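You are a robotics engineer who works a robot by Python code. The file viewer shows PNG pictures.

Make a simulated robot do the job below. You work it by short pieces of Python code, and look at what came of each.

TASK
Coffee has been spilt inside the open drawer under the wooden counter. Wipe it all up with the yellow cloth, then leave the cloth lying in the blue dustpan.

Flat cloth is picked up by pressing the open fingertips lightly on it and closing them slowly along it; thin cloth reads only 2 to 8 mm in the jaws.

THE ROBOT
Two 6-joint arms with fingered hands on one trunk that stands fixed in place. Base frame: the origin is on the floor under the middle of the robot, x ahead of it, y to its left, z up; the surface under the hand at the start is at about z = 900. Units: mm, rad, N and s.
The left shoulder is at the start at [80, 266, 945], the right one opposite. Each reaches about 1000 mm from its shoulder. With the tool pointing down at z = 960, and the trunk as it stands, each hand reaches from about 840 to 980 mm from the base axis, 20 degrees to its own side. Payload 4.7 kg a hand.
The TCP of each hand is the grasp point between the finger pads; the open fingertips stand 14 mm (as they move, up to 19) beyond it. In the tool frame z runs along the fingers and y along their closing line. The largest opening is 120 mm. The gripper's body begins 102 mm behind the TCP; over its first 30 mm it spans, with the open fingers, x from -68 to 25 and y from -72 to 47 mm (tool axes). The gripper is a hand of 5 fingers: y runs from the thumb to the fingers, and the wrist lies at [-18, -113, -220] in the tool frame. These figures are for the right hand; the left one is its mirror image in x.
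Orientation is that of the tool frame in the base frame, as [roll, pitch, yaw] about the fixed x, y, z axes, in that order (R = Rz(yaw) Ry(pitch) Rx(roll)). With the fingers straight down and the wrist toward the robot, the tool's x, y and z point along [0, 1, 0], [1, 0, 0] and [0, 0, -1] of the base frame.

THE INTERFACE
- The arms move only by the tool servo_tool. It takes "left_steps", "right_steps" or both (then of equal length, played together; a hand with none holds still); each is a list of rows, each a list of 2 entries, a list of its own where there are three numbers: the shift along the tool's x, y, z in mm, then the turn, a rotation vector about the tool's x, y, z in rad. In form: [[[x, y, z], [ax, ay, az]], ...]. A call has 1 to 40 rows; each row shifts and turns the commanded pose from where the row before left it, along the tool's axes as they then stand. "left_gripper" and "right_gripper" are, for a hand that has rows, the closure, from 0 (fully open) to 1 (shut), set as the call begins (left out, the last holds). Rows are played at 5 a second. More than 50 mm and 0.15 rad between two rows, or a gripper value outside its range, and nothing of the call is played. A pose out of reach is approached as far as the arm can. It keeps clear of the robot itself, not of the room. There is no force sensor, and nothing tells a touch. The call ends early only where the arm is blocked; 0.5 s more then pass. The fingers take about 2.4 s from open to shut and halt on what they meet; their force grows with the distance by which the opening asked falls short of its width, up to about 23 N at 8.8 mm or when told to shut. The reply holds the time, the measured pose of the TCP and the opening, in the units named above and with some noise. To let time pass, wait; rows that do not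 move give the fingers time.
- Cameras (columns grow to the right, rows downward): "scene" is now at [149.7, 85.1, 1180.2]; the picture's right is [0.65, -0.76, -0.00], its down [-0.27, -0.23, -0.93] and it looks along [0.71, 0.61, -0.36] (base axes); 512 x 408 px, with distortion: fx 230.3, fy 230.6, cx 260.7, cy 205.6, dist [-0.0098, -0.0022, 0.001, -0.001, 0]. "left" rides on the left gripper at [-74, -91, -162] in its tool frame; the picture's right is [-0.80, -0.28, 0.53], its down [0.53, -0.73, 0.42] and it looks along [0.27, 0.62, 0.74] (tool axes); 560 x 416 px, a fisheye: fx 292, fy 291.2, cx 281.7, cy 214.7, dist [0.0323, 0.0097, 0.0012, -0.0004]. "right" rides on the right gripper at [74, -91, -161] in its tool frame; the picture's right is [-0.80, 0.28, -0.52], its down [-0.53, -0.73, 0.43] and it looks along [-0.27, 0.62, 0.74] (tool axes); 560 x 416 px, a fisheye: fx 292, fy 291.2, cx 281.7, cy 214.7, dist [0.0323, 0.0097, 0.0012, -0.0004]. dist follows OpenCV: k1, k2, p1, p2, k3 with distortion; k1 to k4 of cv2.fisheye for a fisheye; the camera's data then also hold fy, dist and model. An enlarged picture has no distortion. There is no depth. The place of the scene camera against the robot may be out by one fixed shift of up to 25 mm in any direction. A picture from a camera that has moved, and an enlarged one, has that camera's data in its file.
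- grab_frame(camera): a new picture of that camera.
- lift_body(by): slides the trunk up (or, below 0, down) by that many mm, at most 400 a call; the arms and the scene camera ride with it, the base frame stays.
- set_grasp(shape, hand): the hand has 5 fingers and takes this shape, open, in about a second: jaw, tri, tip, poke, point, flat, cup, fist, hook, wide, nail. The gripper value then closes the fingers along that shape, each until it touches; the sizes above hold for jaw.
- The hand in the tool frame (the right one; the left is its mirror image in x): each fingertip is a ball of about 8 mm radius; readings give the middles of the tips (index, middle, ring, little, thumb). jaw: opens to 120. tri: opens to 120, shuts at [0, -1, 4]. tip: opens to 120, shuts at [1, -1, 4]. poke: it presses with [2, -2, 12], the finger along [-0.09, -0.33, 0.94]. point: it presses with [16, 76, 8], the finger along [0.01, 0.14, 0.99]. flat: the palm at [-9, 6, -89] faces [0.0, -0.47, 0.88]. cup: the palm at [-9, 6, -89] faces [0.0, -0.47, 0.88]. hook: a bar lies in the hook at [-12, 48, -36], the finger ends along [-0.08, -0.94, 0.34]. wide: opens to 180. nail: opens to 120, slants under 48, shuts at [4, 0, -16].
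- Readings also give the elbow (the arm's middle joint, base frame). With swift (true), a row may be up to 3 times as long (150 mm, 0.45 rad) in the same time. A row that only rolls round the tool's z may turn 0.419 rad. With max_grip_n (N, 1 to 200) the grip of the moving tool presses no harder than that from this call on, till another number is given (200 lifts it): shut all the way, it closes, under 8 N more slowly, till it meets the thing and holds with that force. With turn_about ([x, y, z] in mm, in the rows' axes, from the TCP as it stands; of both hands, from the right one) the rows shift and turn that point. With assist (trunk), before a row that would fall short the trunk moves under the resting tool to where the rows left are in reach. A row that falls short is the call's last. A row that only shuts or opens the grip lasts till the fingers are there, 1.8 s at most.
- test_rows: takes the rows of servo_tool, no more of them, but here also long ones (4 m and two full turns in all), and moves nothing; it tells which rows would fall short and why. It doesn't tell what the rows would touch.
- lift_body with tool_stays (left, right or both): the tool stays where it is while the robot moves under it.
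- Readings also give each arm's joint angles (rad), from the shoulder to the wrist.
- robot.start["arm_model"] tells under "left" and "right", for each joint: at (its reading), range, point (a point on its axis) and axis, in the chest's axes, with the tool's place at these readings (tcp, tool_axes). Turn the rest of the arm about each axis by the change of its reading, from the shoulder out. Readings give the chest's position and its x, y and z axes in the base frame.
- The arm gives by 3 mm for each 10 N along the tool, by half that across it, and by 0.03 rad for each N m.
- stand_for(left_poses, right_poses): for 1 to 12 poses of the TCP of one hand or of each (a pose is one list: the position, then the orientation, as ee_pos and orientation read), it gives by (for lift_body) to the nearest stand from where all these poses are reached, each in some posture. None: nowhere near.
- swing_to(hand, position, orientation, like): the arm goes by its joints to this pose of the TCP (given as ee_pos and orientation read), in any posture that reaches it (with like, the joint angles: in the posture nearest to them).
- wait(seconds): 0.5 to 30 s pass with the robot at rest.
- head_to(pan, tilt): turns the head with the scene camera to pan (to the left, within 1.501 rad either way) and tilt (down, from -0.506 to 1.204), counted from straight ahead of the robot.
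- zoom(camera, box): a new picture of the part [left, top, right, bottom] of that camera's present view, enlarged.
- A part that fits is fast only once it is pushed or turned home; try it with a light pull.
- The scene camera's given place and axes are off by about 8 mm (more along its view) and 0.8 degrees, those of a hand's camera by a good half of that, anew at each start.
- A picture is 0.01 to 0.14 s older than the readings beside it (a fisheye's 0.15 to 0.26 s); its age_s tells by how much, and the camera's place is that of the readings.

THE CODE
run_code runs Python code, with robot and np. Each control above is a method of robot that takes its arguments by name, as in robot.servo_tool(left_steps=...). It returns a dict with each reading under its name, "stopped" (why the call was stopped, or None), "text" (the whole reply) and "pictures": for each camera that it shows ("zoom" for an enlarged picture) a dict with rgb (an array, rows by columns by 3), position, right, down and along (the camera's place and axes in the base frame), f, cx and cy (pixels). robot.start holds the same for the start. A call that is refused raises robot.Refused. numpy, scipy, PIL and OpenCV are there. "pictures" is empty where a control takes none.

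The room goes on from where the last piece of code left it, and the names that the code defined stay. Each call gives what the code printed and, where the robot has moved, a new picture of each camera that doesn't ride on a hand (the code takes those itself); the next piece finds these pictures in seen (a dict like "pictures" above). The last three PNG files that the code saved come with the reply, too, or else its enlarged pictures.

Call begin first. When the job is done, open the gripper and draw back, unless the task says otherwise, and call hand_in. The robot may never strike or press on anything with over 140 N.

Request:
begin()

```text
The code runs in /workdir/runs/start0.
time_s: 0.0
left_ee_pos: [436.9, 463.4, 1095.4]
left_orientation: [3.141, 0.0, 1.574]
left_opening: 119.4
left_shape: jaw
left_fingertips: [[-6.9, 68.4, 4.5], [13.2, 68.1, 5.6], [33.2, 69.1, -0.7], [51.1, 66.4, -22.6], [0.8, -68.5, 3.1]]
left_joint angles: [0.492, 2.309, 0.0, 1.922, 2.168, -1.187, 0.435]
left_elbow: [23.0, 586.2, 1227.3]
right_ee_pos: [709.8, 25.6, 1226.7]
right_orientation: [-3.139, 0.002, 1.57]
right_opening: 119.7
right_shape: jaw
right_fingertips: [[6.6, 68.0, 4.0], [-13.1, 68.3, 4.5], [-33.4, 69.0, 0.2], [-51.0, 66.6, -22.2], [-0.2, -68.8, 3.0]]
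right_joint angles: [2.117, 0.145, 0.0, 0.611, 0.241, -2.009, 0.447]
right_elbow: [432.5, -119.1, 1190.2]
trunk travel left (down, up): [-419.0, 521.0]
chest position: [2.5, 1.4, 942.9]
chest axes: [[1.0, 0.0004, -0.0034], [-0.0004, 1.0, -0.0023], [0.0034, 0.0023, 1.0]]
head pan, tilt: [0.71, 0.36]
at 0 s; pictures: scene
```

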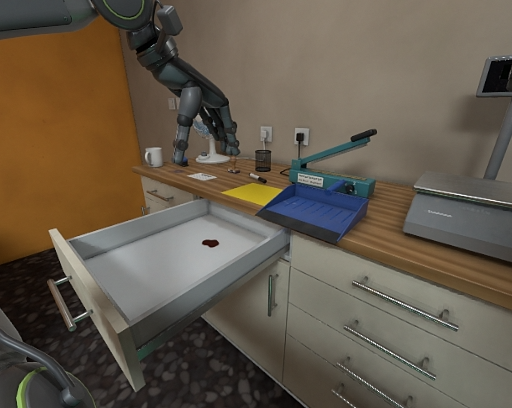

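```python
from PIL import Image
import json
print(robot.start.keys())
for k,v in robot.start.items():
    if k not in('pictures','text'): print(k,v)
def sv(p,name,s=1):
    im=Image.fromarray(p['rgb'])
    if s!=1: im=im.resize((int(im.width*s),int(im.height*s)),Image.LANCZOS)
    im.save(name)
P={}
for c in ['left','right','scene']:
    r=robot.grab_frame(camera=c)
    p=r['pictures'][c]; P[c]=p
    print(c,{k:v for k,v in p.items() if k!='rgb'})
    sv(p,c+'.png',2)
```

```text
dict_keys(['stopped', 'text', 'time_s', 'left_ee_pos', 'left_orientation', 'left_opening', 'left_shape', 'left_fingertips', 'left_joint angles', 'left_elbow', 'right_ee_pos', 'right_orientation', 'right_opening', 'right_shape', 'right_fingertips', 'right_joint angles', 'right_elbow', 'trunk travel left (down, up)', 'chest position', 'chest axes', 'head pan, tilt', 'pictures', 'arm_model'])
stopped None
time_s 0.0
left_ee_pos [436.9, 463.4, 1095.4]
left_orientation [3.141, 0.0, 1.574]
left_opening 119.4
left_shape jaw
left_fingertips [[-6.9, 68.4, 4.5], [13.2, 68.1, 5.6], [33.2, 69.1, -0.7], [51.1, 66.4, -22.6], [0.8, -68.5, 3.1]]
left_joint angles [0.492, 2.309, 0.0, 1.922, 2.168, -1.187, 0.435]
left_elbow [23.0, 586.2, 1227.3]
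right_ee_pos [709.8, 25.6, 1226.7]
right_orientation [-3.139, 0.002, 1.57]
right_opening 119.7
right_shape jaw
right_fingertips [[6.6, 68.0, 4.0], [-13.1, 68.3, 4.5], [-33.4, 69.0, 0.2], [-51.0, 66.6, -22.2], [-0.2, -68.8, 3.0]]
right_joint angles [2.117, 0.145, 0.0, 0.611, 0.241, -2.009, 0.447]
right_elbow [432.5, -119.1, 1190.2]
trunk travel left (down, up) [-419.0, 521.0]
chest position [2.5, 1.4, 942.9]
chest axes [[1.0, 0.0004, -0.0034], [-0.0004, 1.0, -0.0023], [0.0034, 0.0023, 1.0]]
head pan, tilt [0.71, 0.36]
arm_model {'left': {'at': [0.49271, 2.30907, 0.0, 1.92161, 2.16822, -1.1877, 0.43511], 'range': [[-1.15192, 2.96706], [-0.40143, 2.56563], [0.0, 0.0], [0.03491, 2.51327], [-2.86234, 2.86234], [-2.00713, 2.00713], [-3.00197, 3.00197]], 'point': [[66.8, 189.1, 1.0], [77.4, 263.8, 3.7], [51.4, 360.3, 83.9], [19.2, 580.8, 285.7], [116.3, 561.4, 331.9], [314.9, 474.7, 378.8], [348.2, 474.8, 335.1]], 'axis': [[0.001, -0.9547, -0.2977], [0.8795, -0.1408, 0.4545], [0.0, 0.0, 0.0], [0.4304, 0.6427, -0.6338], [-0.8957, 0.391, -0.2118], [-0.3345, -0.9062, -0.2585], [-0.6066, -0.0029, 0.795]], 'slides': [False, False, False, False, False, False, False], 'tcp': [429.7, 457.6, 159.2], 'tool_axes': [[-0.0007, 1.0, 0.0031], [1.0, 0.0006, 0.0061], [0.0061, 0.0031, -1.0]]}, 'right': {'at': [2.11656, 0.14521, 0.0, 0.61034, 0.24016, -2.00975, 0.44611], 'range': [[-1.15192, 2.96706], [-0.40143, 2.56563], [0.0, 0.0], [0.03491, 2.51327], [-2.86234, 2.86234], [-2.00713, 2.00713], [-3.00197, 3.00197]], 'point': [[66.8, -193.5, 0.1], [85.8, -259.1, 32.4], [193.8, -220.9, 89.8], [428.8, -123.8, 250.1], [499.2, -84.5, 323.8], [586.0, 1.5, 508.8], [619.4, 1.7, 465.1]], 'axis': [[-0.001, -0.956, 0.2933], [0.5218, -0.2507, -0.8154], [0.0, 0.0, 0.0], [0.1305, -0.9211, 0.3667], [0.3917, 0.3877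, 0.8344], [0.3434, -0.903, 0.2584], [0.6063, 0.003, -0.7952]], 'slides': [False, False, False, False, False, False, False], 'tcp': [700.7, 20.1, 289.2], 'tool_axes': [[-0.0003, 1.0, 0.0035], [1.0, 0.0003, 0.0056], [0.0056, 0.0035, -1.0]]}}
left {'position': array([ 346.7,  387.6, 1256.9]), 'right': array([-0.2797, -0.8041, -0.5246]), 'down': array([-0.7331,  0.5317, -0.424 ]), 'along': array([ 0.62  ,  0.2661, -0.7381]), 'f': 292.0, 'cx': 281.7, 'cy': 214.7, 'fy': 291.2, 'dist': array([ 0.0323,  0.0097,  0.0012, -0.0004]), 'model': 'fisheye', 'age_s': 0.237}
right {'position': array([ 618.9,  100.2, 1387.9]), 'right': array([ 0.2806, -0.8032,  0.5254]), 'down': array([-0.7325, -0.533 , -0.4236]), 'along': array([ 0.6202, -0.266 , -0.738 ]), 'f': 292.0, 'cx': 281.7, 'cy': 214.7, 'fy': 291.2, 'dist': array([ 0.0323,  0.0097,  0.0012, -0.0004]), 'model': 'fisheye', 'age_s': 0.19}
scene {'position': array([ 149.7,   85.1, 1180.2]), 'right': array([ 6.522e-01, -7.580e-01, -4.000e-04]), 'down': array([-0.2699, -0.2317, -0.9346]), 'along': array([ 0.7083,  0.6097, -0.3557]), 'f': 230.3, 'cx': 260.7, 'cy': 205.6, 'fy': 230.6, 'dist': array([-0.0098, -0.0022,  0.001 , -0.001 ,  0.    ]), 'model': 'radial', 'age_s': 0.086}
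at 0 s; pictures: left.png, right.png, scene.png
```

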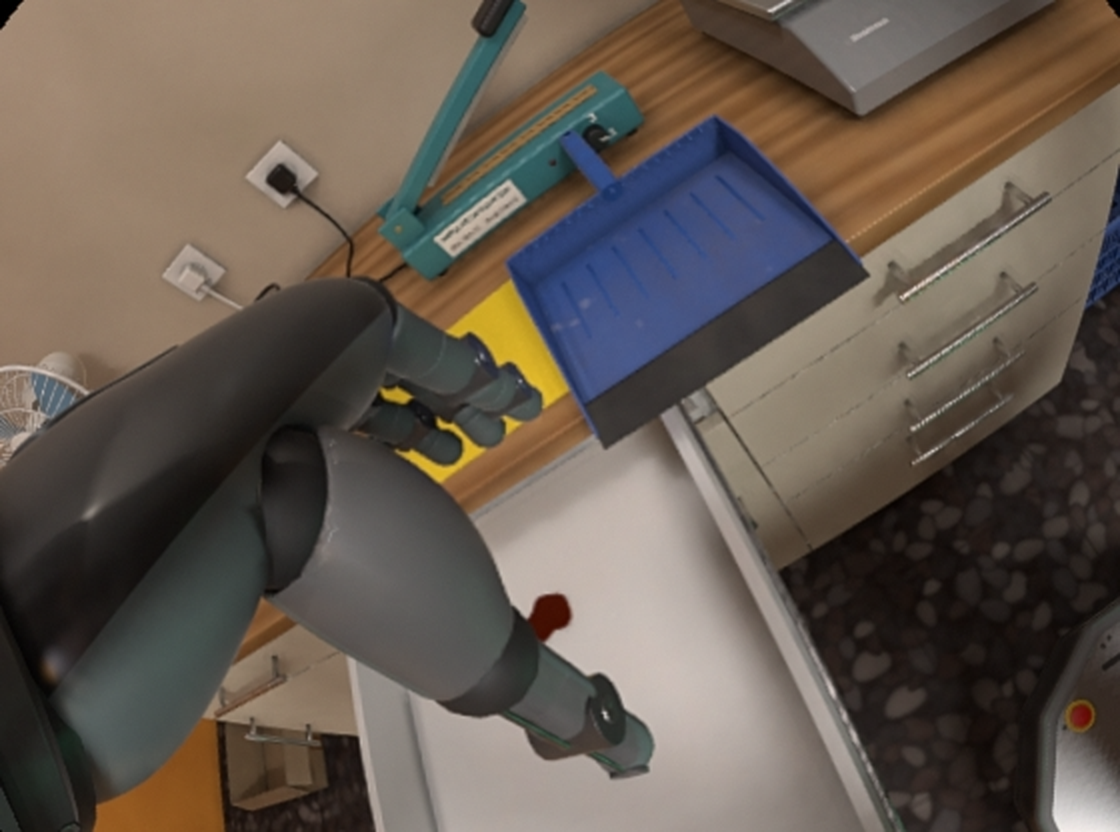

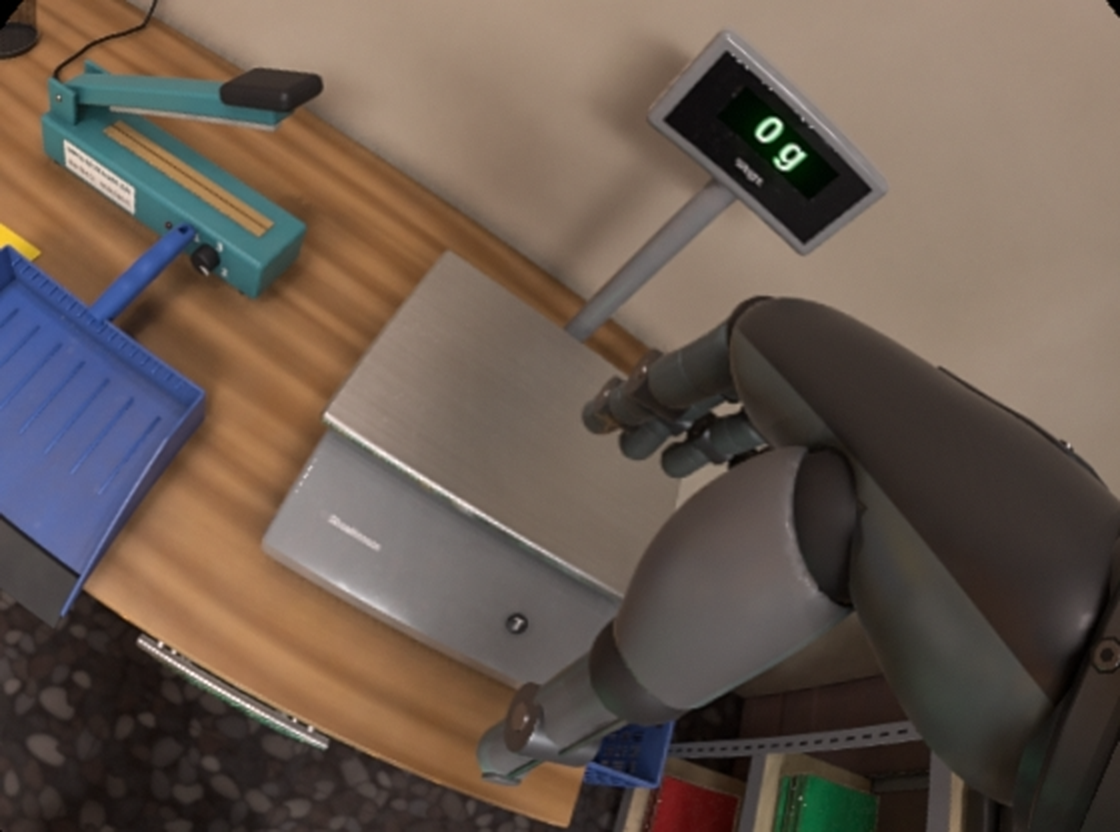

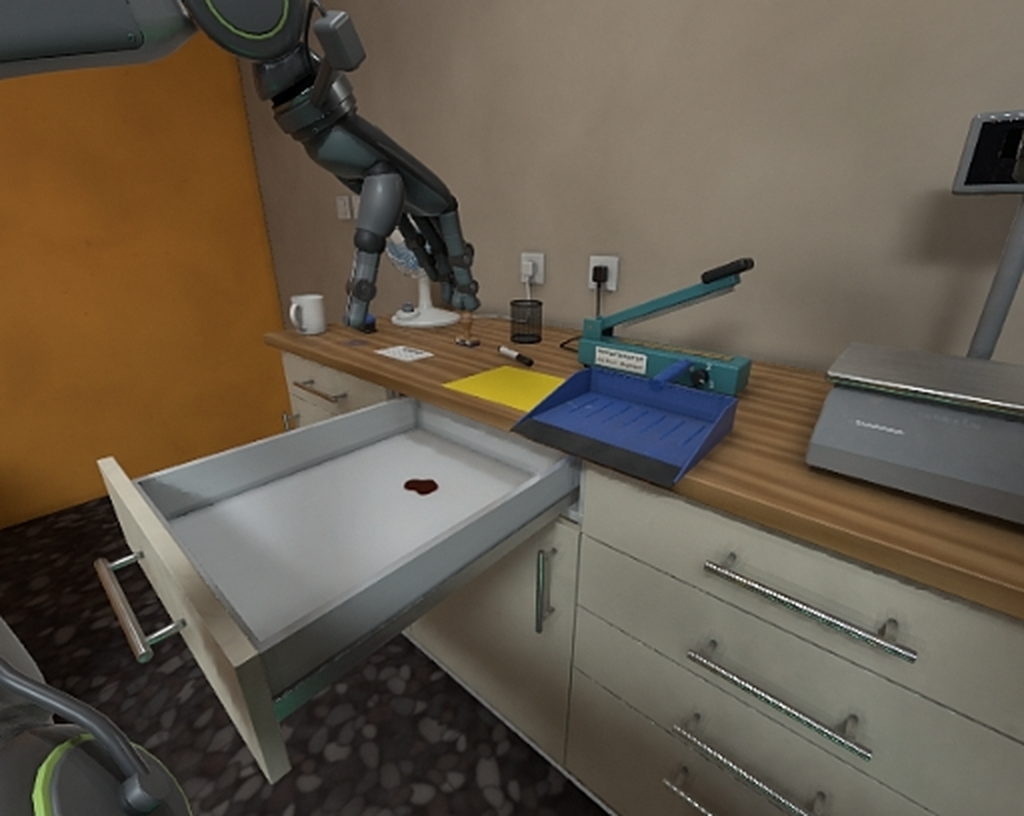

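```python
import cv2
from scipy.spatial.transform import Rotation as Rot
def ray(p,u,v):
    K=np.array([[p['f'],0,p['cx']],[0,p.get('fy',p['f']),p['cy']],[0,0,1.]])
    pt=np.array([[[u,v]]],float)
    m=p.get('model')
    if m=='fisheye': x,y=cv2.fisheye.undistortPoints(pt,K,np.array(p['dist'],float))[0,0]
    elif p.get('dist') is not None and m is not None: x,y=cv2.undistortPoints(pt,K,np.array(p['dist'],float))[0,0]
    else: x,y=(u-K[0,2])/K[0,0],(v-K[1,2])/K[1,1]
    d=np.array(p['right'])*x+np.array(p['down'])*y+np.array(p['along'])
    return np.array(p['position'],float),d/np.linalg.norm(d)
def onz(p,u,v,z):
    o,d=ray(p,u,v); return o+d*(z-o[2])/d[2]
def proj(p,X):
    X=np.atleast_2d(np.array(X,float))-p['position']
    c=np.stack([X@p['right'],X@p['down'],X@p['along']],1)
    K=np.array([[p['f'],0,p['cx']],[0,p.get('fy',p['f']),p['cy']],[0,0,1.]])
    m=p.get('model')
    if m=='fisheye': return cv2.fisheye.projectPoints(c[None],np.zeros(3),np.zeros(3),K,np.array(p['dist'],float))[0][0]
    d=np.array(p['dist'],float) if m else np.zeros(5)
    return cv2.projectPoints(c,np.zeros(3),np.zeros(3),K,d)[0][:,0]
def tri(*obs):
    A=np.zeros((3,3));b=np.zeros(3);R=[]
    for p,u,v in obs:
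        o,d=ray(p,u,v);M=np.eye(3)-np.outer(d,d);A+=M;b+=M@o;R.append((o,M))
    X=np.linalg.solve(A,b)
    return X.round(1),[round(float(np.linalg.norm(M@(X-o))),1) for o,M in R]
np.set_printoptions(suppress=True,precision=2)
S,L,Rr=P['scene'],P['left'],P['right']
print('pan lip left',tri((S,511/2,430/2),(L,605/2,447/2)))
print('pan lip right',tri((S,672/2,488/2),(L,868/2,275/2),(Rr,58/2,625/2)))
print('pan back right top',tri((S,738/2,399/2),(L,717/2,117/2),(Rr,205/2,392/2)))
print('pan back left top',tri((S,579/2,370/2),(L,507/2,263/2),(Rr,8/2,247/2)))
print('stain',tri((S,421/2,486/2),(L,548/2,617/2)))
print('scale corner',tri((S,808/2,465/2),(L,861/2,114/2),(Rr,265/2,548/2)))
for u,v in [(444,386),(506,366),(527,411),(565,379)]: print(onz(S,u/2,v/2,900))
z=robot.zoom(camera='scene',box=[180,150,390,270]); sv(z['pictures']['zoom'],'z1.png')
print({k:v for k,v in z['pictures']['zoom'].items() if k!='rgb'},z['pictures']['zoom']['rgb'].shape)
z2=robot.zoom(camera='scene',box=[40,180,300,390]); sv(z2['pictures']['zoom'],'z2.png')
```

```text
pan lip left (array([588.2, 481.6, 927.3]), [0.1, 0.1])
pan lip right (array([605.5, 246.2, 908.4]), [8.8, 4.9, 11.4])
pan back right top (array([811.6, 245.1, 958.6]), [10.2, 6.3, 12.3])
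pan back left top (array([809.1, 492.8, 954. ]), [23.8, 3.7, 21.1])
stain (array([545.2, 635.2, 800.5]), [4.7, 4.7])
scale corner (array([743.6, 137.9, 922.3]), [7.1, 4.5, 10.5])
[714.15 774.93 900.  ]
[906.24 783.06 900.  ]
[714.63 558.74 900.  ]
[910.81 619.65 900.  ]
{'position': array([ 149.7,   85.1, 1180.2]), 'right': array([ 0.65, -0.76, -0.  ]), 'down': array([-0.27, -0.23, -0.93]), 'along': array([ 0.71,  0.61, -0.36]), 'f': 559.1, 'cx': 196.0, 'cy': 194.3, 'age_s': 0.086} (410, 512, 3)
at 0 s; pictures: z1.png, z2.png
```

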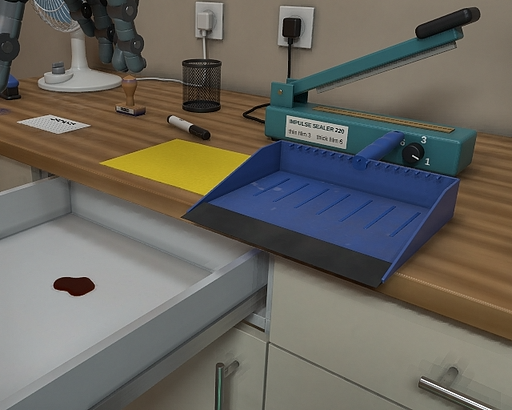

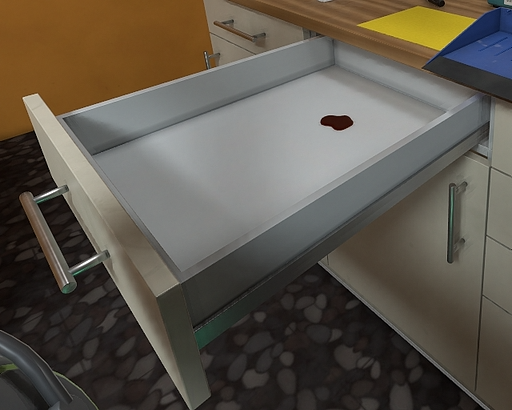

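```python
state={'r':robot.start}
def upd(r):
    state['r']=r
    if r.get('stopped'): print('STOPPED',r['stopped'])
    return r
def pose(h='left'):
    r=state['r']; return np.array(r[h+'_ee_pos'],float),Rot.from_euler('xyz',r[h+'_orientation'])
def rows_to(p0,R0,p1,R1,step=30,astep=0.1,n=None):
    dr=(R0.inv()*R1).as_rotvec()
    if n is None: n=max(1,int(np.ceil(max(np.linalg.norm(p1-p0)/step,np.linalg.norm(dr)/astep))))
    rows=[];R=R0
    for i in range(n):
        rows.append([R.inv().apply((p1-p0)/n).tolist(),(dr/n).tolist()])
        R=R*Rot.from_rotvec(dr/n)
    return rows
def show(h='left'):
    r=state['r']; print(h,r[h+'_ee_pos'],r[h+'_orientation'],'open',r[h+'_opening'],'q',r[h+'_joint angles'],'elb',r[h+'_elbow'],'chest',r['chest position'],'t',r['time_s'])
def go(p=None,R=None,h='left',step=30,astep=0.1,grip=None,test=False,**kw):
    p0,R0=pose(h)
    p1=p0 if p is None else np.array(p,float); R1=R0 if R is None else R
    rows=rows_to(p0,R0,p1,R1,step,astep)
    if test:
        return robot.test_rows(**{h+'_steps':rows})['text']
    for i in range(0,len(rows),40):
        a={h+'_steps':rows[i:i+40]}
        if grip is not None:a[h+'_gripper']=grip
        r=upd(robot.servo_tool(**a,**kw))
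        if r.get('stopped'):break
    show(h); return r
def pic(c,name=None,s=2):
    p=robot.grab_frame(camera=c)['pictures'][c]
    if name: sv(p,name,s)
    return p
for u,v in [(97,461),(111,458),(240,665),(257,651)]: print(onz(S,u/2,v/2,870))
r=upd(robot.lift_body(by=200)); print(r['text'])
r=upd(robot.head_to(pan=0.85,tilt=0.7))
S2=pic('scene','s.png'); L2=pic('left','l.png'); R2=pic('right')
```

```text
[199.9  960.92 870.  ]
[215.85 957.58 870.  ]
[206.27 421.92 870.  ]
[220.27 425.62 870.  ]
time_s: 3.2
left_ee_pos: [437.7, 462.6, 1296.1]
left_orientation: [-3.141, 0.0, 1.574]
left_opening: 119.4
left_shape: jaw
left_fingertips: [[-6.9, 68.4, 4.5], [13.2, 68.1, 5.6], [33.2, 69.1, -0.7], [51.1, 66.4, -22.6], [0.8, -68.5, 3.1]]
left_joint angles: [0.487, 2.32, 0.0, 1.915, 2.182, -1.185, 0.426]
left_elbow: [22.3, 580.7, 1425.1]
right_ee_pos: [708.7, 26.2, 1426.7]
right_orientation: [-3.139, 0.002, 1.57]
right_opening: 119.8
right_shape: jaw
right_fingertips: [[6.6, 68.0, 4.0], [-13.1, 68.3, 4.5], [-33.4, 69.0, 0.2], [-51.0, 66.6, -22.2], [-0.2, -68.8, 3.0]]
right_joint angles: [2.128, 0.147, 0.0, 0.592, 0.241, -2.002, 0.442]
right_elbow: [430.0, -118.4, 1391.2]
trunk travel left (down, up): [-619.0, 321.0]
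chest position: [3.3, 2.6, 1139.4]
chest axes: [[1.0, 0.0, -0.0032], [0.0, 1.0, -0.0022], [0.0032, 0.0022, 1.0]]
head pan, tilt: [0.71, 0.36]
at 4 s; pictures: scene, s.png, l.png
```

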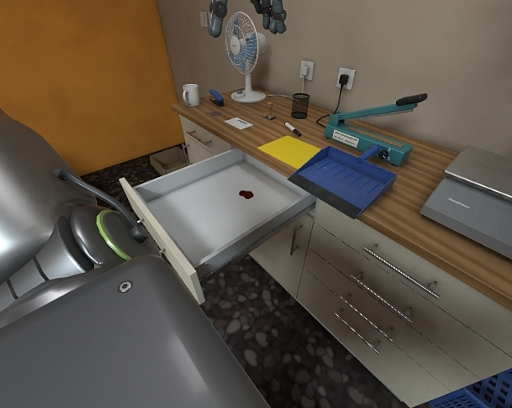

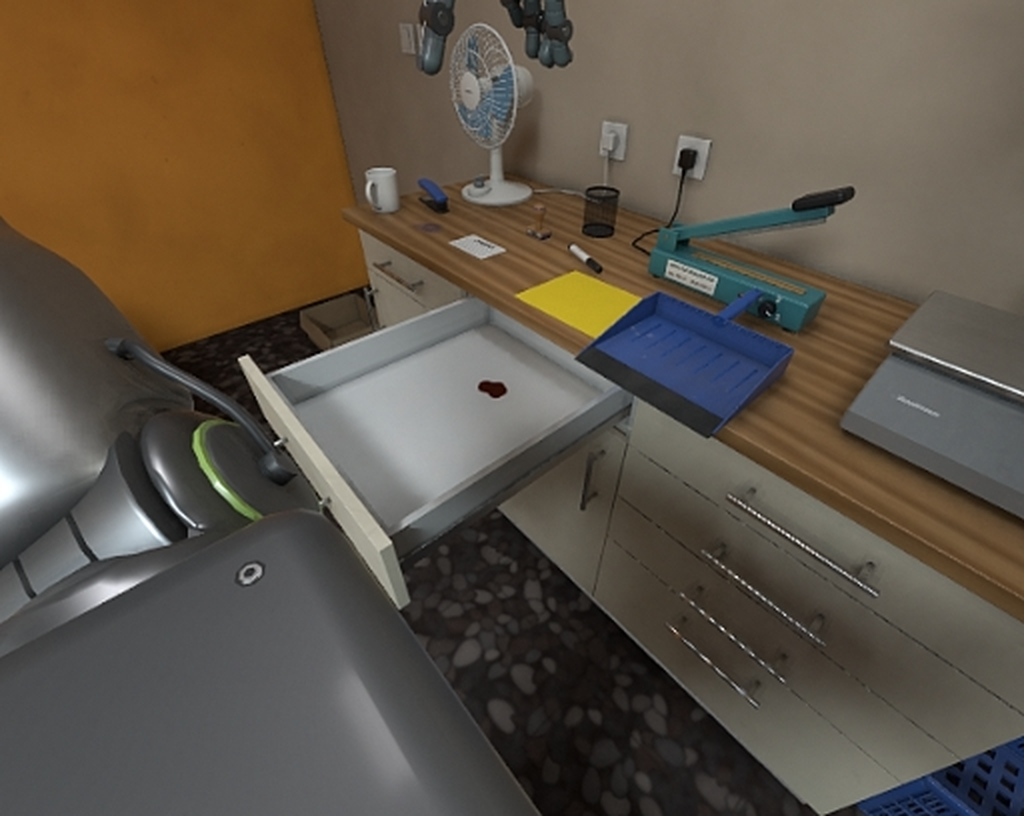

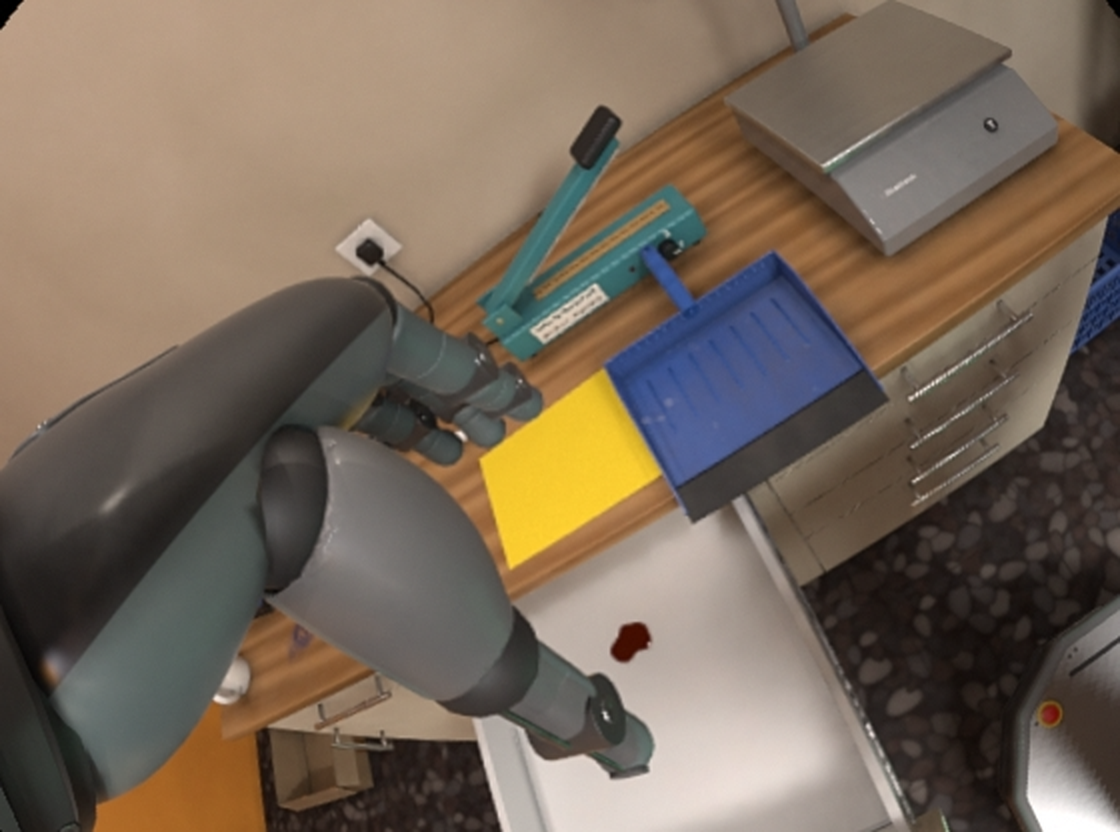

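```python
Rd=Rot.from_euler('xyz',[np.pi,0,np.pi/2])
print(go([560,780,1200],Rd,test=True))
go([560,780,1200],Rd)
robot.wait(seconds=0.5)
L3=pic('left','l3.png')
go([430,720,1080],Rd)
robot.wait(seconds=0.5)
L4=pic('left','l4.png')
```

```text
left hand would fall short: row 12 (row 12: joint 4 at its end (1 is at the shoulder); short by 15.0 mm and 0.0 rad; another posture of the arm reaches the last pose; with assist the robot looks for a place from which the rows are in reach)
left fingertips at the last pose, as now bent (base frame): [[627.0, 771.0, 1197.0], [627.0, 791.0, 1196.0], [628.0, 811.0, 1201.0], [626.0, 829.0, 1223.0], [490.0, 779.0, 1198.0]]
left [553.5, 766.7, 1204.8] [3.141, 0.002, 1.568] open 119.4 q [-0.447, 2.311, 0.0, 0.979, 2.806, -1.038, -0.66] elb [164.9, 592.0, 1401.4] chest [5.5, 3.4, 1141.6] t 8.4
left [517.2, 749.5, 1169.2] [3.141, 0.002, 1.568] open 119.9 q [0.199, 1.916, 0.0, 1.288, 1.997, -1.216, -0.225] elb [102.5, 668.9, 1292.6] chest [4.3, 4.8, 1143.2] t 11.0
at 11 s; pictures: scene, l3.png, l4.png
```

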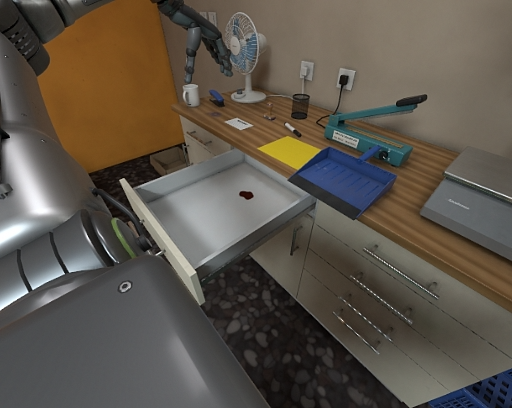

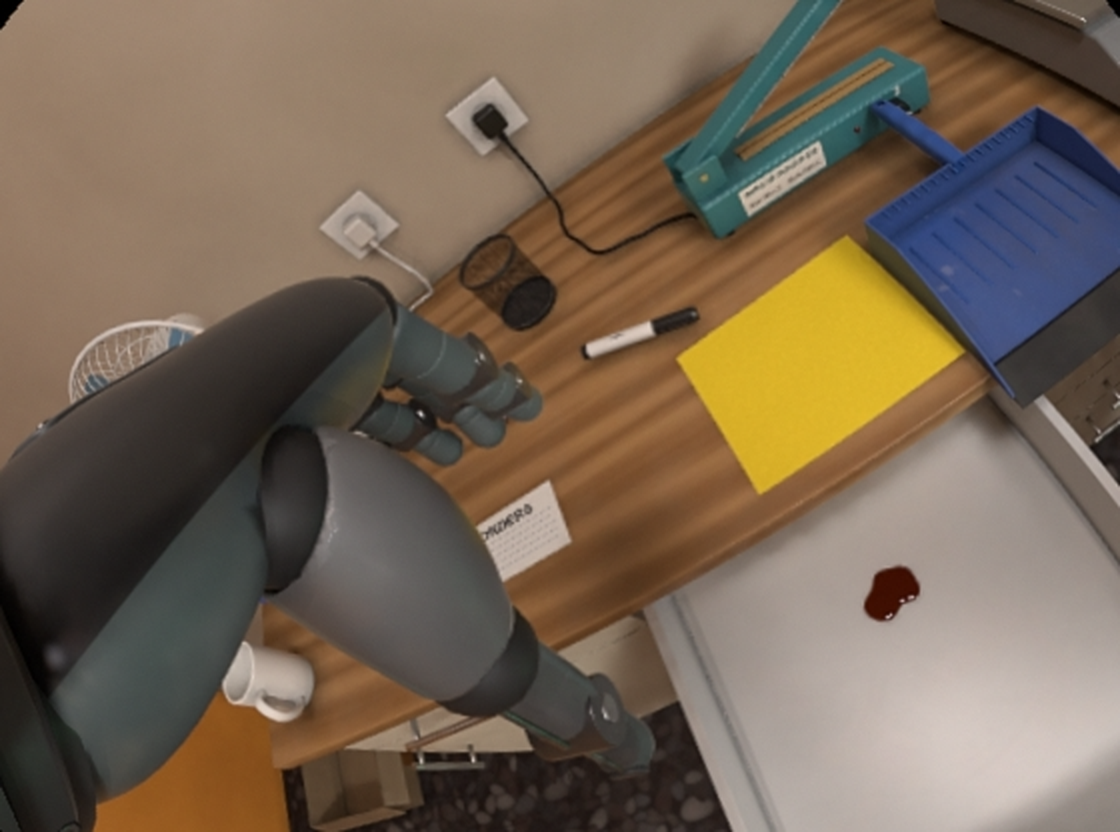

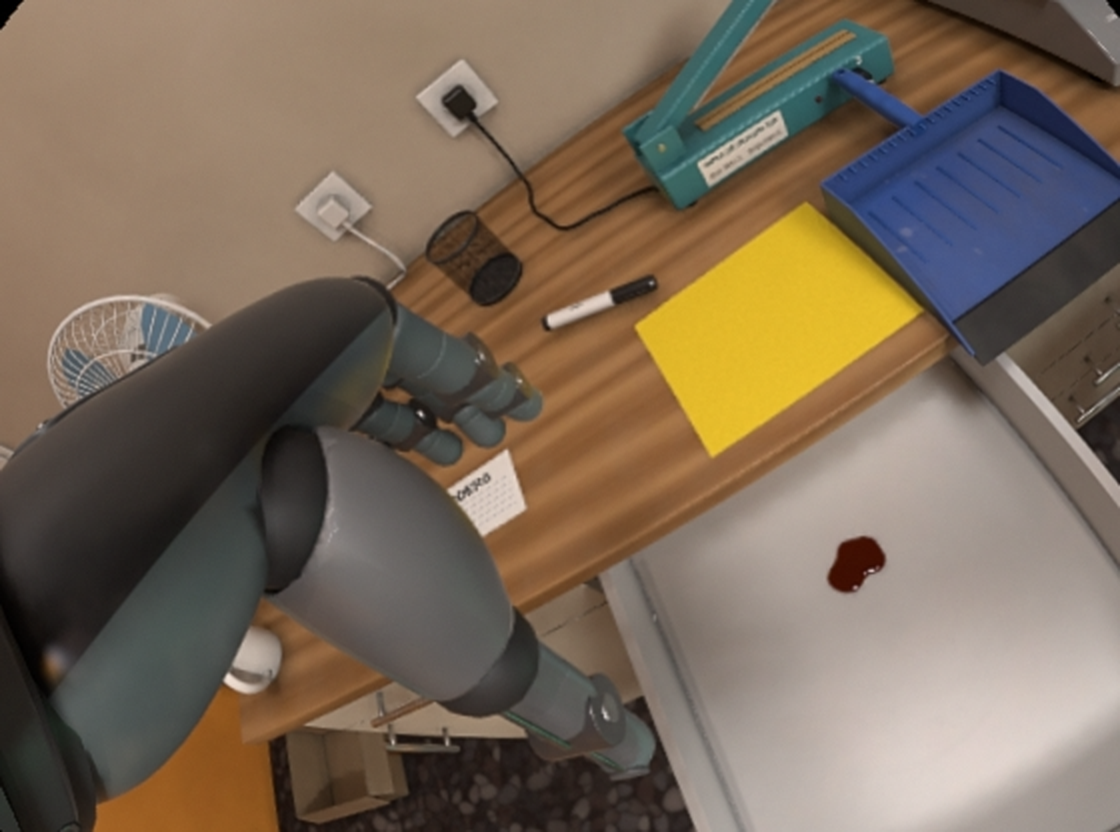

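```python
print(state['r']['text'])
h=lambda p,u,v:(p,u/2,v/2)
print('cloth near-left',tri(h(L2,510,568),h(L3,760,494),h(L4,712,457)),tri(h(S,444,386),h(S2,516,296)))
print('cloth far-left',tri(h(L2,480,460),h(L3,677,359),h(L4,635,327)),tri(h(S,506,366),h(S2,575,271)))
for u,v in [(760,494),(677,359),(848,236),(967,352)]: print(onz(L3,u/2,v/2,902))
def cen(p,box=None):
    a=p['rgb'].astype(int); m=(a[...,0]>a[...,1]*2.2)&(a[...,0]>a[...,2]*2.2)&(a[...,0]>35)&(a[...,0]<140)
    n,l,st,c=cv2.connectedComponentsWithStats(m.astype(np.uint8))
    return [(st[i].tolist(),c[i].round(1)) for i in range(1,n) if st[i,4]>8]
for p in (L2,L3,L4,S,S2): print(cen(p)[:6])
print('stain',tri(h(L2,631,641),h(L3,892,592),h(L4,857,563)),tri(h(S,421,486),h(S2,492,389)))
print('pan lip left',tri(h(L,605,447),h(L2,693,522),h(L3,1022,407),h(L4,981,365)))
print('pan lip right',tri(h(L,868,275),h(L2,888,400)))
print('pan back left top',tri(h(L,507,263),h(L2,605,363),h(L3,866,221),h(L4,821,185)))
print('pan back right top',tri(h(L,717,117),h(L2,773,252),h(L3,1039,108),h(L4,1000,71)))
```

```text
time_s: 11.0
left_ee_pos: [517.2, 749.5, 1169.2]
left_orientation: [3.141, 0.002, 1.568]
left_opening: 119.9
left_shape: jaw
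left_fingertips: [[-6.9, 68.4, 4.5], [13.2, 68.1, 5.6], [33.2, 69.1, -0.7], [51.1, 66.4, -22.6], [0.8, -68.5, 3.1]]
left_joint angles: [0.199, 1.916, 0.0, 1.288, 1.997, -1.216, -0.225]
left_elbow: [102.5, 668.9, 1292.6]
left hand out of reach, approached as far as the arm can: row 3 (row 3: the arm can't take that pose from this posture; short by 22.0 mm and 0.0 rad)
right_ee_pos: [709.1, 26.4, 1426.8]
right_orientation: [-3.139, 0.002, 1.57]
right_opening: 119.8
right_shape: jaw
right_fingertips: [[6.6, 68.0, 4.0], [-13.1, 68.3, 4.5], [-33.4, 69.0, 0.2], [-51.0, 66.6, -22.2], [-0.2, -68.8, 3.0]]
right_joint angles: [2.11, 0.147, 0.0, 0.625, 0.241, -2.019, 0.447]
right_elbow: [435.6, -124.9, 1391.3]
left joints allow a turn about the tool's z of: [0.698, 0.0]
trunk travel left (down, up): [-619.0, 321.0]
chest position: [4.3, 4.8, 1143.2]
chest axes: [[1.0, 0.0, -0.0038], [0.0, 1.0, -0.0032], [0.0038, 0.0032, 1.0]]
head pan, tilt: [0.85, 0.702]
cloth near-left (array([669.9, 712.5, 908.2]), [1.2, 0.8, 1.7]) (array([675.9, 727.1, 919.4]), [0.7, 0.7])
cloth far-left (array([842.6, 714.3, 909.6]), [0.8, 0.8, 1.3]) (array([846. , 727.4, 922.3]), [0.1, 0.1])
[673.18 712.12 902.  ]
[849.52 714.11 902.  ]
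[860.13 491.12 902.  ]
[677.44 490.82 902.  ]
[([306, 312, 19, 18, 213], array([314.7, 320.3])), ([522, 353, 8, 9, 55], array([525.1, 356.6]))]
[([433, 284, 26, 26, 413], array([444.7, 295.6]))]
[([415, 269, 27, 26, 444], array([427.1, 281. ]))]
[([204, 241, 14, 5, 58], array([210.6, 242.9]))]
[([241, 191, 11, 7, 42], array([246.2, 194.1]))]
stain (array([566.3, 651.7, 768.7]), [0.6, 0.8, 1.4]) (array([562.5, 668.5, 779. ]), [0.5, 0.5])
pan lip left (array([607.9, 488.5, 902.6]), [1.3, 1.2, 1.2, 0.8])
pan lip right (array([613.5, 246.3, 894.1]), [0.7, 0.7])
pan back left top (array([820.1, 490. , 951.6]), [2.6, 2.4, 1.6, 0.8])
pan back right top (array([819.6, 248.6, 951.6]), [2.7, 3.0, 1.2, 0.3])
at 11 s; pictures: none, as the robot has not moved
```

```python
from scipy.optimize import least_squares
AM=robot.start['arm_model']
def fk(q,h='left',chest=None,axes=None,pts=False):
    m=AM[h]; R=np.eye(3); t=np.zeros(3); PP=[]
    for i in range(7):
        pt=np.array(m['point'][i]); PP.append(R@pt+t)
        if i==2: continue
        a=np.array(m['axis'][i]); a=a/np.linalg.norm(a)
        Ri=cv2.Rodrigues(a*(q[i]-m['at'][i]))[0]
        t=R@(pt-Ri@pt)+t; R=R@Ri
    p=R@np.array(m['tcp'])+t; Rt=R@np.array(m['tool_axes']).T
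    if chest is None: chest=np.array(state['r']['chest position'])
    A=np.array(state['r']['chest axes']).T
    if pts: return A@p+chest,A@Rt,[A@x+chest for x in PP]
    return A@p+chest,A@Rt
q=state['r']['left_joint angles']; print(fk(q,pts=True),pose())
idx=[0,1,3,4,5,6]
def ik(p,R,cz,q0,h='left'):
    rg=np.array(AM[h]['range'])[idx]; ch=np.array([4,4,cz]); Rm=R.as_matrix()
    def f(x):
        q=np.zeros(7);q[idx]=x
        pp,RR=fk(q,h,ch)
        return np.r_[pp-p,300*cv2.Rodrigues(Rm.T@RR)[0].ravel()]
    x0=np.clip(np.array(q0)[idx],rg[:,0]+1e-3,rg[:,1]-1e-3)
    s=least_squares(f,x0,bounds=(rg[:,0],rg[:,1]),max_nfev=60)
    q=np.zeros(7);q[idx]=s.x
    return q,np.linalg.norm(s.fun)
def ikall(p,R,cz,h='left',n=25):
    rg=np.array(AM[h]['range']);out=[];rs=np.random.RandomState(0)
    for i in range(n):
        q,e=ik(np.array(p,float),R,cz,rs.uniform(rg[:,0],rg[:,1]),h)
        if e<1 and not any(np.abs(q-o).max()<0.05 for o in out): out.append(q)
    return out
def RT(yaw=0,tilt=0,side=0):
    # yaw: closing line heading from +x; tilt>0: fingers point forward (wrist back)
    return Rot.from_euler('z',yaw)*Rot.from_euler('y',-tilt)*Rot.from_euler('x',side)*Rd
import time;t0=time.time()
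for name,p in [('cloth',[760,605,910]),('stain',[560,652,785]),('pan',[720,370,960])]:
  for cz in [943,1043,1143]:
    for q in ikall(p,RT(),cz,n=15):
        print(name,cz,q,fk(q,chest=np.array([4,4,cz]),pts=True)[2][3].round())
print(time.time()-t0)
```

```text
(array([ 514.55,  748.53, 1172.01]), array([[ 0.,  1.,  0.],
       [ 1., -0., -0.],
       [-0.,  0., -1.]]), [array([  71.1 ,  193.9 , 1143.34]), array([  75.56,  269.27, 1143.64]), array([  74.43,  389.92, 1186.79]), array([ 103.5 ,  669.44, 1293.58]), array([ 192.33,  720.9 , 1331.01]), array([ 400.53,  766.74, 1391.92]), array([ 433.72,  766.58, 1348.13])]) (array([ 517.2,  749.5, 1169.2]), Rotation.from_matrix(array([[ 0.,  1.,  0.],
                            [ 1., -0., -0.],
                            [-0.,  0., -1.]])))
cloth 943 [ 1.11  1.    0.    1.06  0.85 -1.68 -0.12] [399. 561. 925.]
cloth 1043 [ 0.91  0.97  0.    1.16  0.88 -1.55 -0.08] [372. 573. 958.]
cloth 1143 [ 0.76  0.91  0.    1.18  0.86 -1.4  -0.09] [ 350.  570. 1001.]
stain 943 [ 0.15  1.6   0.    1.7  -1.64  1.07 -2.94] [123. 694. 960.]
stain 943 [-0.57  2.24  0.    1.66 -0.69  0.34  2.87] [ 170.  614. 1172.]
stain 943 [ 0.15  1.6   0.    1.7   1.5  -1.07  0.2 ] [123. 694. 960.]
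stain 1043 [ 0.08  1.41  0.    1.71 -1.83  1.03 -2.96] [121. 689. 978.]
stain 1043 [ 0.08  1.41  0.    1.7   1.31 -1.03  0.18] [121. 689. 978.]
stain 1043 [-0.96  2.42  0.    1.64 -2.12 -0.2  -1.87] [ 255.  583. 1256.]
stain 1143 [ 0.06  1.2   0.    1.64  1.15 -1.01  0.1 ] [119. 666. 991.]
pan 1043 [ 0.98  0.68  0.    1.72 -2.47  1.99 -2.79] [436. 476. 915.]
pan 1043 [ 0.98  0.68  0.    1.72  0.67 -1.99  0.35] [436. 476. 915.]
pan 1143 [ 0.8   0.62  0.    1.76 -2.56  1.86 -2.82] [399. 472. 941.]
pan 1143 [ 0.8   0.62  0.    1.76  0.58 -1.86  0.32] [399. 472. 941.]
7.478168487548828
at 11 s; pictures: none, as the robot has not moved
```

```python
def path_ik(wps,q0=None,cz=None,n=8,verbose=True):
    p0,R0=pose(); q=np.array(state['r']['left_joint angles']) if q0 is None else q0
    if cz is None: cz=state['r']['chest position'][2]
    for p1,R1 in wps:
        p1=np.array(p1,float);dr=(R0.inv()*R1).as_rotvec()
        for i in range(1,n+1):
            p=p0+(p1-p0)*i/n;R=R0*Rot.from_rotvec(dr*i/n)
            q,e=ik(p,R,cz,q)
            if verbose: print(p.round(),q,round(e,1),fk(q,chest=np.array([4,4,cz]),pts=True)[2][3].round())
        p0,R0=p1,R1
def test_wps(wps,h='left'):
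    p0,R0=pose(h);rows=[]
    for p1,R1 in wps:
        p1=np.array(p1,float);rows+=rows_to(p0,R0,p1,R1,45,0.14);p0,R0=p1,R1
    return robot.test_rows(**{h+'_steps':rows})['text']
w=[([640,640,1100],RT()),([760,605,1020],RT()),([760,605,915],RT())]
path_ik(w,n=5); print(test_wps(w))
```

```text
[ 542.  728. 1155.] [ 0.5   1.69  0.    1.34  1.67 -1.42 -0.09] 0.0 [ 147.  685. 1220.]
[ 566.  706. 1142.] [ 0.59  1.59  0.    1.38  1.54 -1.49 -0.03] 0.0 [ 177.  683. 1189.]
[ 591.  684. 1128.] [ 0.66  1.49  0.    1.41  1.43 -1.54  0.02] 0.0 [ 208.  677. 1163.]
[ 615.  662. 1114.] [ 0.72  1.39  0.    1.43  1.33 -1.58  0.06] 0.0 [ 238.  667. 1140.]
[ 640.  640. 1100.] [ 0.76  1.3   0.    1.44  1.23 -1.62  0.08] 0.0 [ 268.  653. 1119.]
[ 664.  633. 1084.] [ 0.8   1.23  0.    1.4   1.15 -1.63  0.05] 0.0 [ 293.  639. 1102.]
[ 688.  626. 1068.] [ 0.83  1.16  0.    1.35  1.08 -1.63  0.03] 0.0 [ 315.  624. 1089.]
[ 712.  619. 1052.] [ 0.86  1.09  0.    1.3   1.01 -1.62 -0.01] 0.0 [ 336.  607. 1078.]
[ 736.  612. 1036.] [ 0.89  1.03  0.    1.23  0.94 -1.6  -0.04] 0.0 [ 356.  590. 1070.]
[ 760.  605. 1020.] [ 0.93  0.98  0.    1.16  0.88 -1.56 -0.08] 0.0 [ 375.  572. 1064.]
[760. 605. 999.] [ 0.89  0.97  0.    1.17  0.88 -1.53 -0.08] 0.0 [ 370.  573. 1051.]
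[760. 605. 978.] [ 0.86  0.96  0.    1.18  0.88 -1.5  -0.08] 0.0 [ 365.  573. 1039.]
[760. 605. 957.] [ 0.82  0.94  0.    1.18  0.88 -1.47 -0.08] 0.0 [ 360.  573. 1027.]
[760. 605. 936.] [ 0.79  0.93  0.    1.18  0.87 -1.44 -0.08] 0.0 [ 355.  572. 1015.]
[760. 605. 915.] [ 0.77  0.92  0.    1.18  0.87 -1.41 -0.09] 0.0 [ 351.  570. 1004.]
every row is in reach
left fingertips at the last pose, as now bent (base frame): [[826.0, 600.0, 908.0], [826.0, 620.0, 907.0], [827.0, 640.0, 912.0], [825.0, 658.0, 934.0], [689.0, 607.0, 909.0]]
at 11 s; pictures: scene
```

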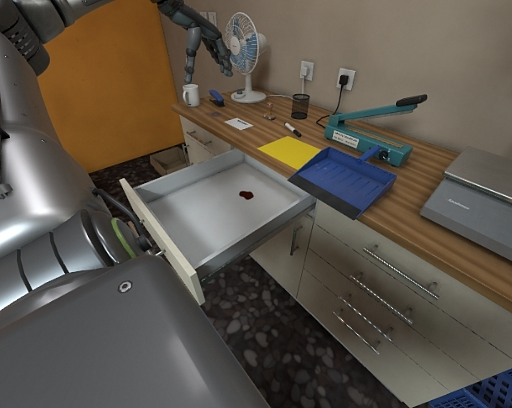

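```python
_go=go
def go(*a,**k):
    r=_go(*a,**k)
    if isinstance(r,dict):
        for l in r['text'].split('\n'):
            if 'out of reach' in l or 'blocked' in l or 'short' in l: print('!!',l)
    return r
go([640,640,1100],RT()); robot.wait(seconds=0.5); L5=pic('left','l5.png')
go([700,690,1020],RT()); robot.wait(seconds=0.5); L6=pic('left','l6.png')
```

```text
left [638.9, 638.8, 1098.6] [3.141, 0.002, 1.568] open 119.9 q [0.754, 1.321, 0.0, 1.457, 1.251, -1.614, 0.091] elb [263.3, 653.8, 1124.5] chest [5.7, 2.6, 1141.7] t 14.4
left [699.3, 692.3, 1018.1] [-3.134, -0.003, 1.574] open 119.9 q [0.798, 1.166, 0.0, 1.15, 1.087, -1.506, -0.161] elb [308.1, 627.2, 1083.1] chest [5.8, 2.6, 1141.7] t 16.4
at 17 s; pictures: scene, l5.png, l6.png
```

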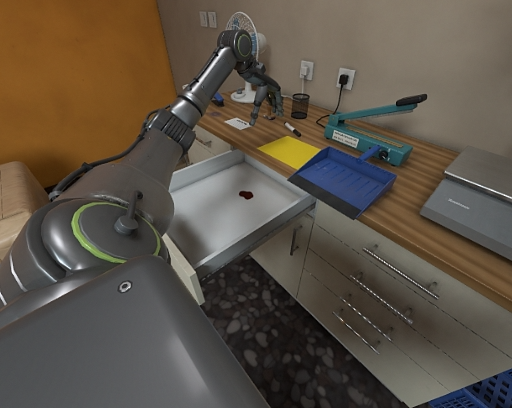

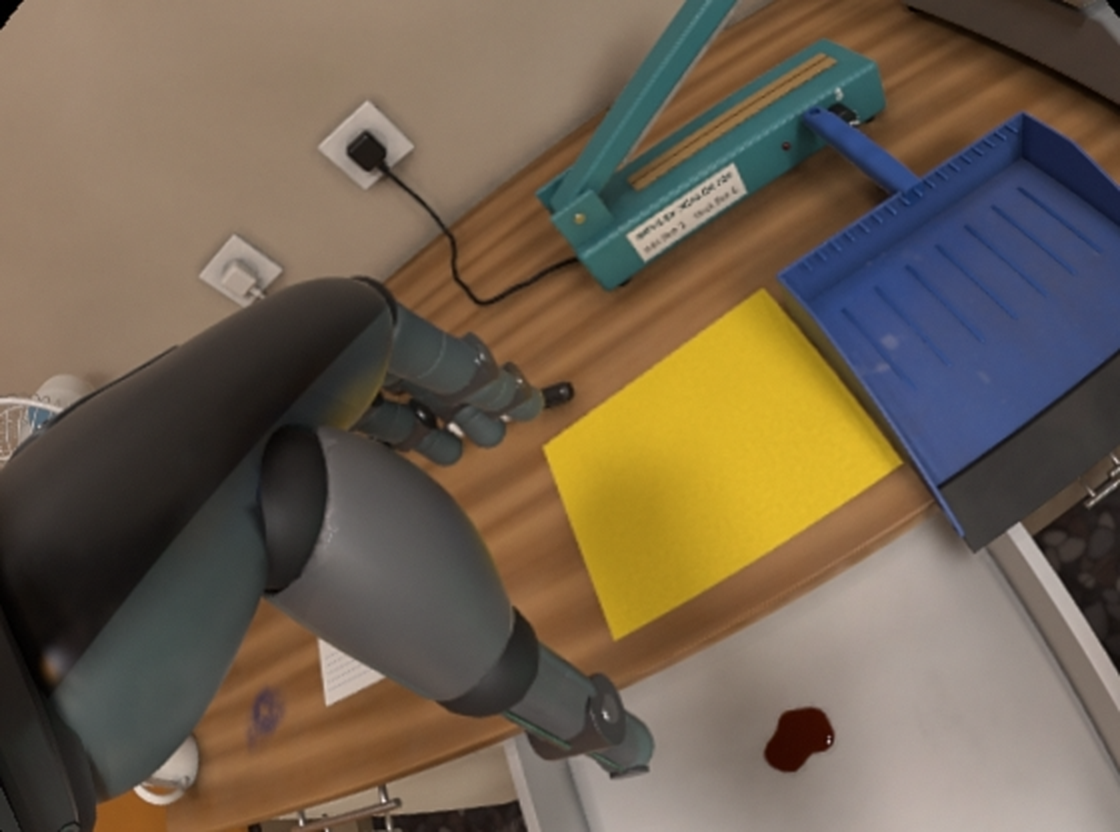

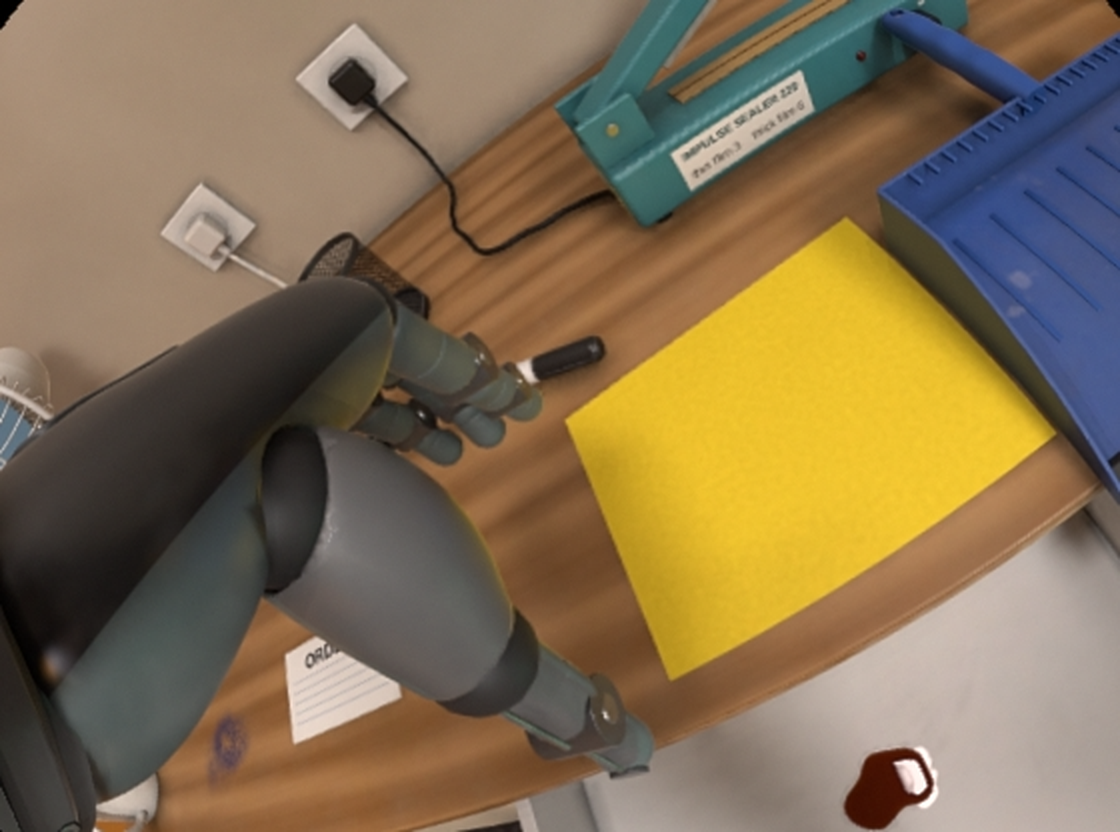

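```python
obs={'nl':[h(L2,510,568),h(L3,760,494),h(L4,712,457),h(L5,616,639),h(L6,671,681)],
'fl':[h(L2,480,460),h(L3,677,359),h(L4,635,327),h(L5,543,449),h(L6,566,421)],
'fr':[h(L3,848,236),h(L4,806,202),h(L5,763,289),h(L6,846,217)],
'nr':[h(L3,967,352),h(L4,925,311),h(L5,903,463),h(L6,1056,434)],
'lipl':[h(L,605,447),h(L2,693,522),h(L3,1022,407),h(L4,981,365),h(L5,975,553)],
'pbl':[h(L,507,263),h(L2,605,363),h(L3,866,221),h(L4,821,185),h(L5,779,274),h(L6,878,190)],
'pbr':[h(L,717,117),h(L2,773,252),h(L3,1039,108),h(L4,1000,71),h(L5,1023,113)],
'st':[(L2,314.7,320.3),(L3,444.7,295.6),(L4,427.1,281),(L5,*cen(L5)[-1][1])]}
print(cen(L5))
# pixel coords from 2x images: shift by -0.25
for k in obs:
    if k!='st': obs[k]=[(p,u-.25,v-.25) for p,u,v in obs[k]]
for k,o in obs.items(): print(k,tri(*o))
def corr(p,w,t=np.zeros(3)):
    q=dict(p);M=np.stack([p['right'],p['down'],p['along']],1);M2=M@cv2.Rodrigues(np.array(w,float))[0]
    q['right'],q['down'],q['along']=M2.T; q['position']=p['position']+M@t; return q
def res(w):
    out=[]
    for k,o in obs.items():
        oo=[(corr(p,w),u,v) for p,u,v in o];A=np.zeros((3,3));b=np.zeros(3)
        for p,u,v in oo:
            c,d=ray(p,u,v);M=np.eye(3)-np.outer(d,d);A+=M;b+=M@c
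        X=np.linalg.solve(A,b)
        for p,u,v in oo: out+=list(proj(p,X)[0]-[u,v])
    return np.r_[out,w/0.005*0.7]
s=least_squares(res,np.zeros(3),diff_step=None,x_scale=0.01);W=s.x;print(W*1000,np.std(res(np.zeros(3))),np.std(s.fun))
for k,o in obs.items(): print(k,tri(*[(corr(p,W),u,v) for p,u,v in o]))
for u,v in [(680,741),(900,640),(1090,503)]: print('edge',onz(corr(L6,W),u/2,v/2,900))
for u,v in [(625,688),(800,590),(930,513)]: print('edge',onz(corr(L5,W),u/2,v/2,900))
for u,v in [(800,706),(833,738),(785,772),(764,755),(822,710)]: print('stain',onz(corr(L5,W),u/2,v/2,766))
```

```text
[([383, 355, 33, 30, 670], array([398.5, 368.9]))]
nl (array([668.3, 710.9, 910.2]), [2.5, 1.9, 2.3, 1.8, 3.4])
fl (array([841.7, 713.8, 909.4]), [2.7, 2.0, 1.2, 2.0, 3.9])
fr (array([847.5, 497.5, 915.3]), [1.7, 1.9, 1.0, 2.1])
nr (array([672.4, 495.4, 911.4]), [1.2, 0.6, 0.6, 0.9])
lipl (array([606.6, 488.8, 904.9]), [1.1, 2.1, 1.6, 1.6, 3.2])
pbl (array([818.2, 489.8, 953. ]), [2.1, 3.6, 1.6, 1.6, 1.4, 3.0])
pbr (array([819.7, 248.8, 952. ]), [2.5, 3.3, 1.1, 0.5, 1.1])
st (array([567.3, 653. , 770.3]), [0.5, 1.6, 1.0, 1.9])
[-8.65 11.84  7.34] 0.9396247910875037 0.5317297029773717
nl (array([664.4, 710.3, 902.8]), [1.2, 0.6, 1.3, 0.2, 1.1])
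fl (array([837.6, 711.4, 902. ]), [0.5, 0.9, 0.7, 1.4, 1.2])
fr (array([842.2, 494.4, 909.1]), [0.8, 1.0, 0.1, 0.3])
nr (array([668.5, 491.2, 902.3]), [1.0, 0.6, 1.0, 0.2])
lipl (array([600. , 486.5, 901.1]), [0.6, 1.0, 0.8, 1.4, 2.0])
pbl (array([814. , 486.4, 945.9]), [2.2, 1.5, 1.2, 1.2, 0.6, 0.5])
pbr (array([811.9, 245.7, 946.6]), [2.3, 1.9, 1.6, 0.3, 1.1])
st (array([559.5, 651.6, 764.5]), [0.4, 0.8, 0.5, 0.6])
edge [634.36 717.46 900.  ]
edge [630.39 605.2  900.  ]
edge [633.54 498.11 900.  ]
edge [631.05 717.36 900.  ]
edge [635.14 587.47 900.  ]
edge [633.13 495.64 900.  ]
stain [581.32 638.71 766.  ]
stain [545.99 625.93 766.  ]
stain [537.68 671.74 766.  ]
stain [557.6  681.82 766.  ]
stain [570.25 624.23 766.  ]
at 17 s; pictures: none, as the robot has not moved
```

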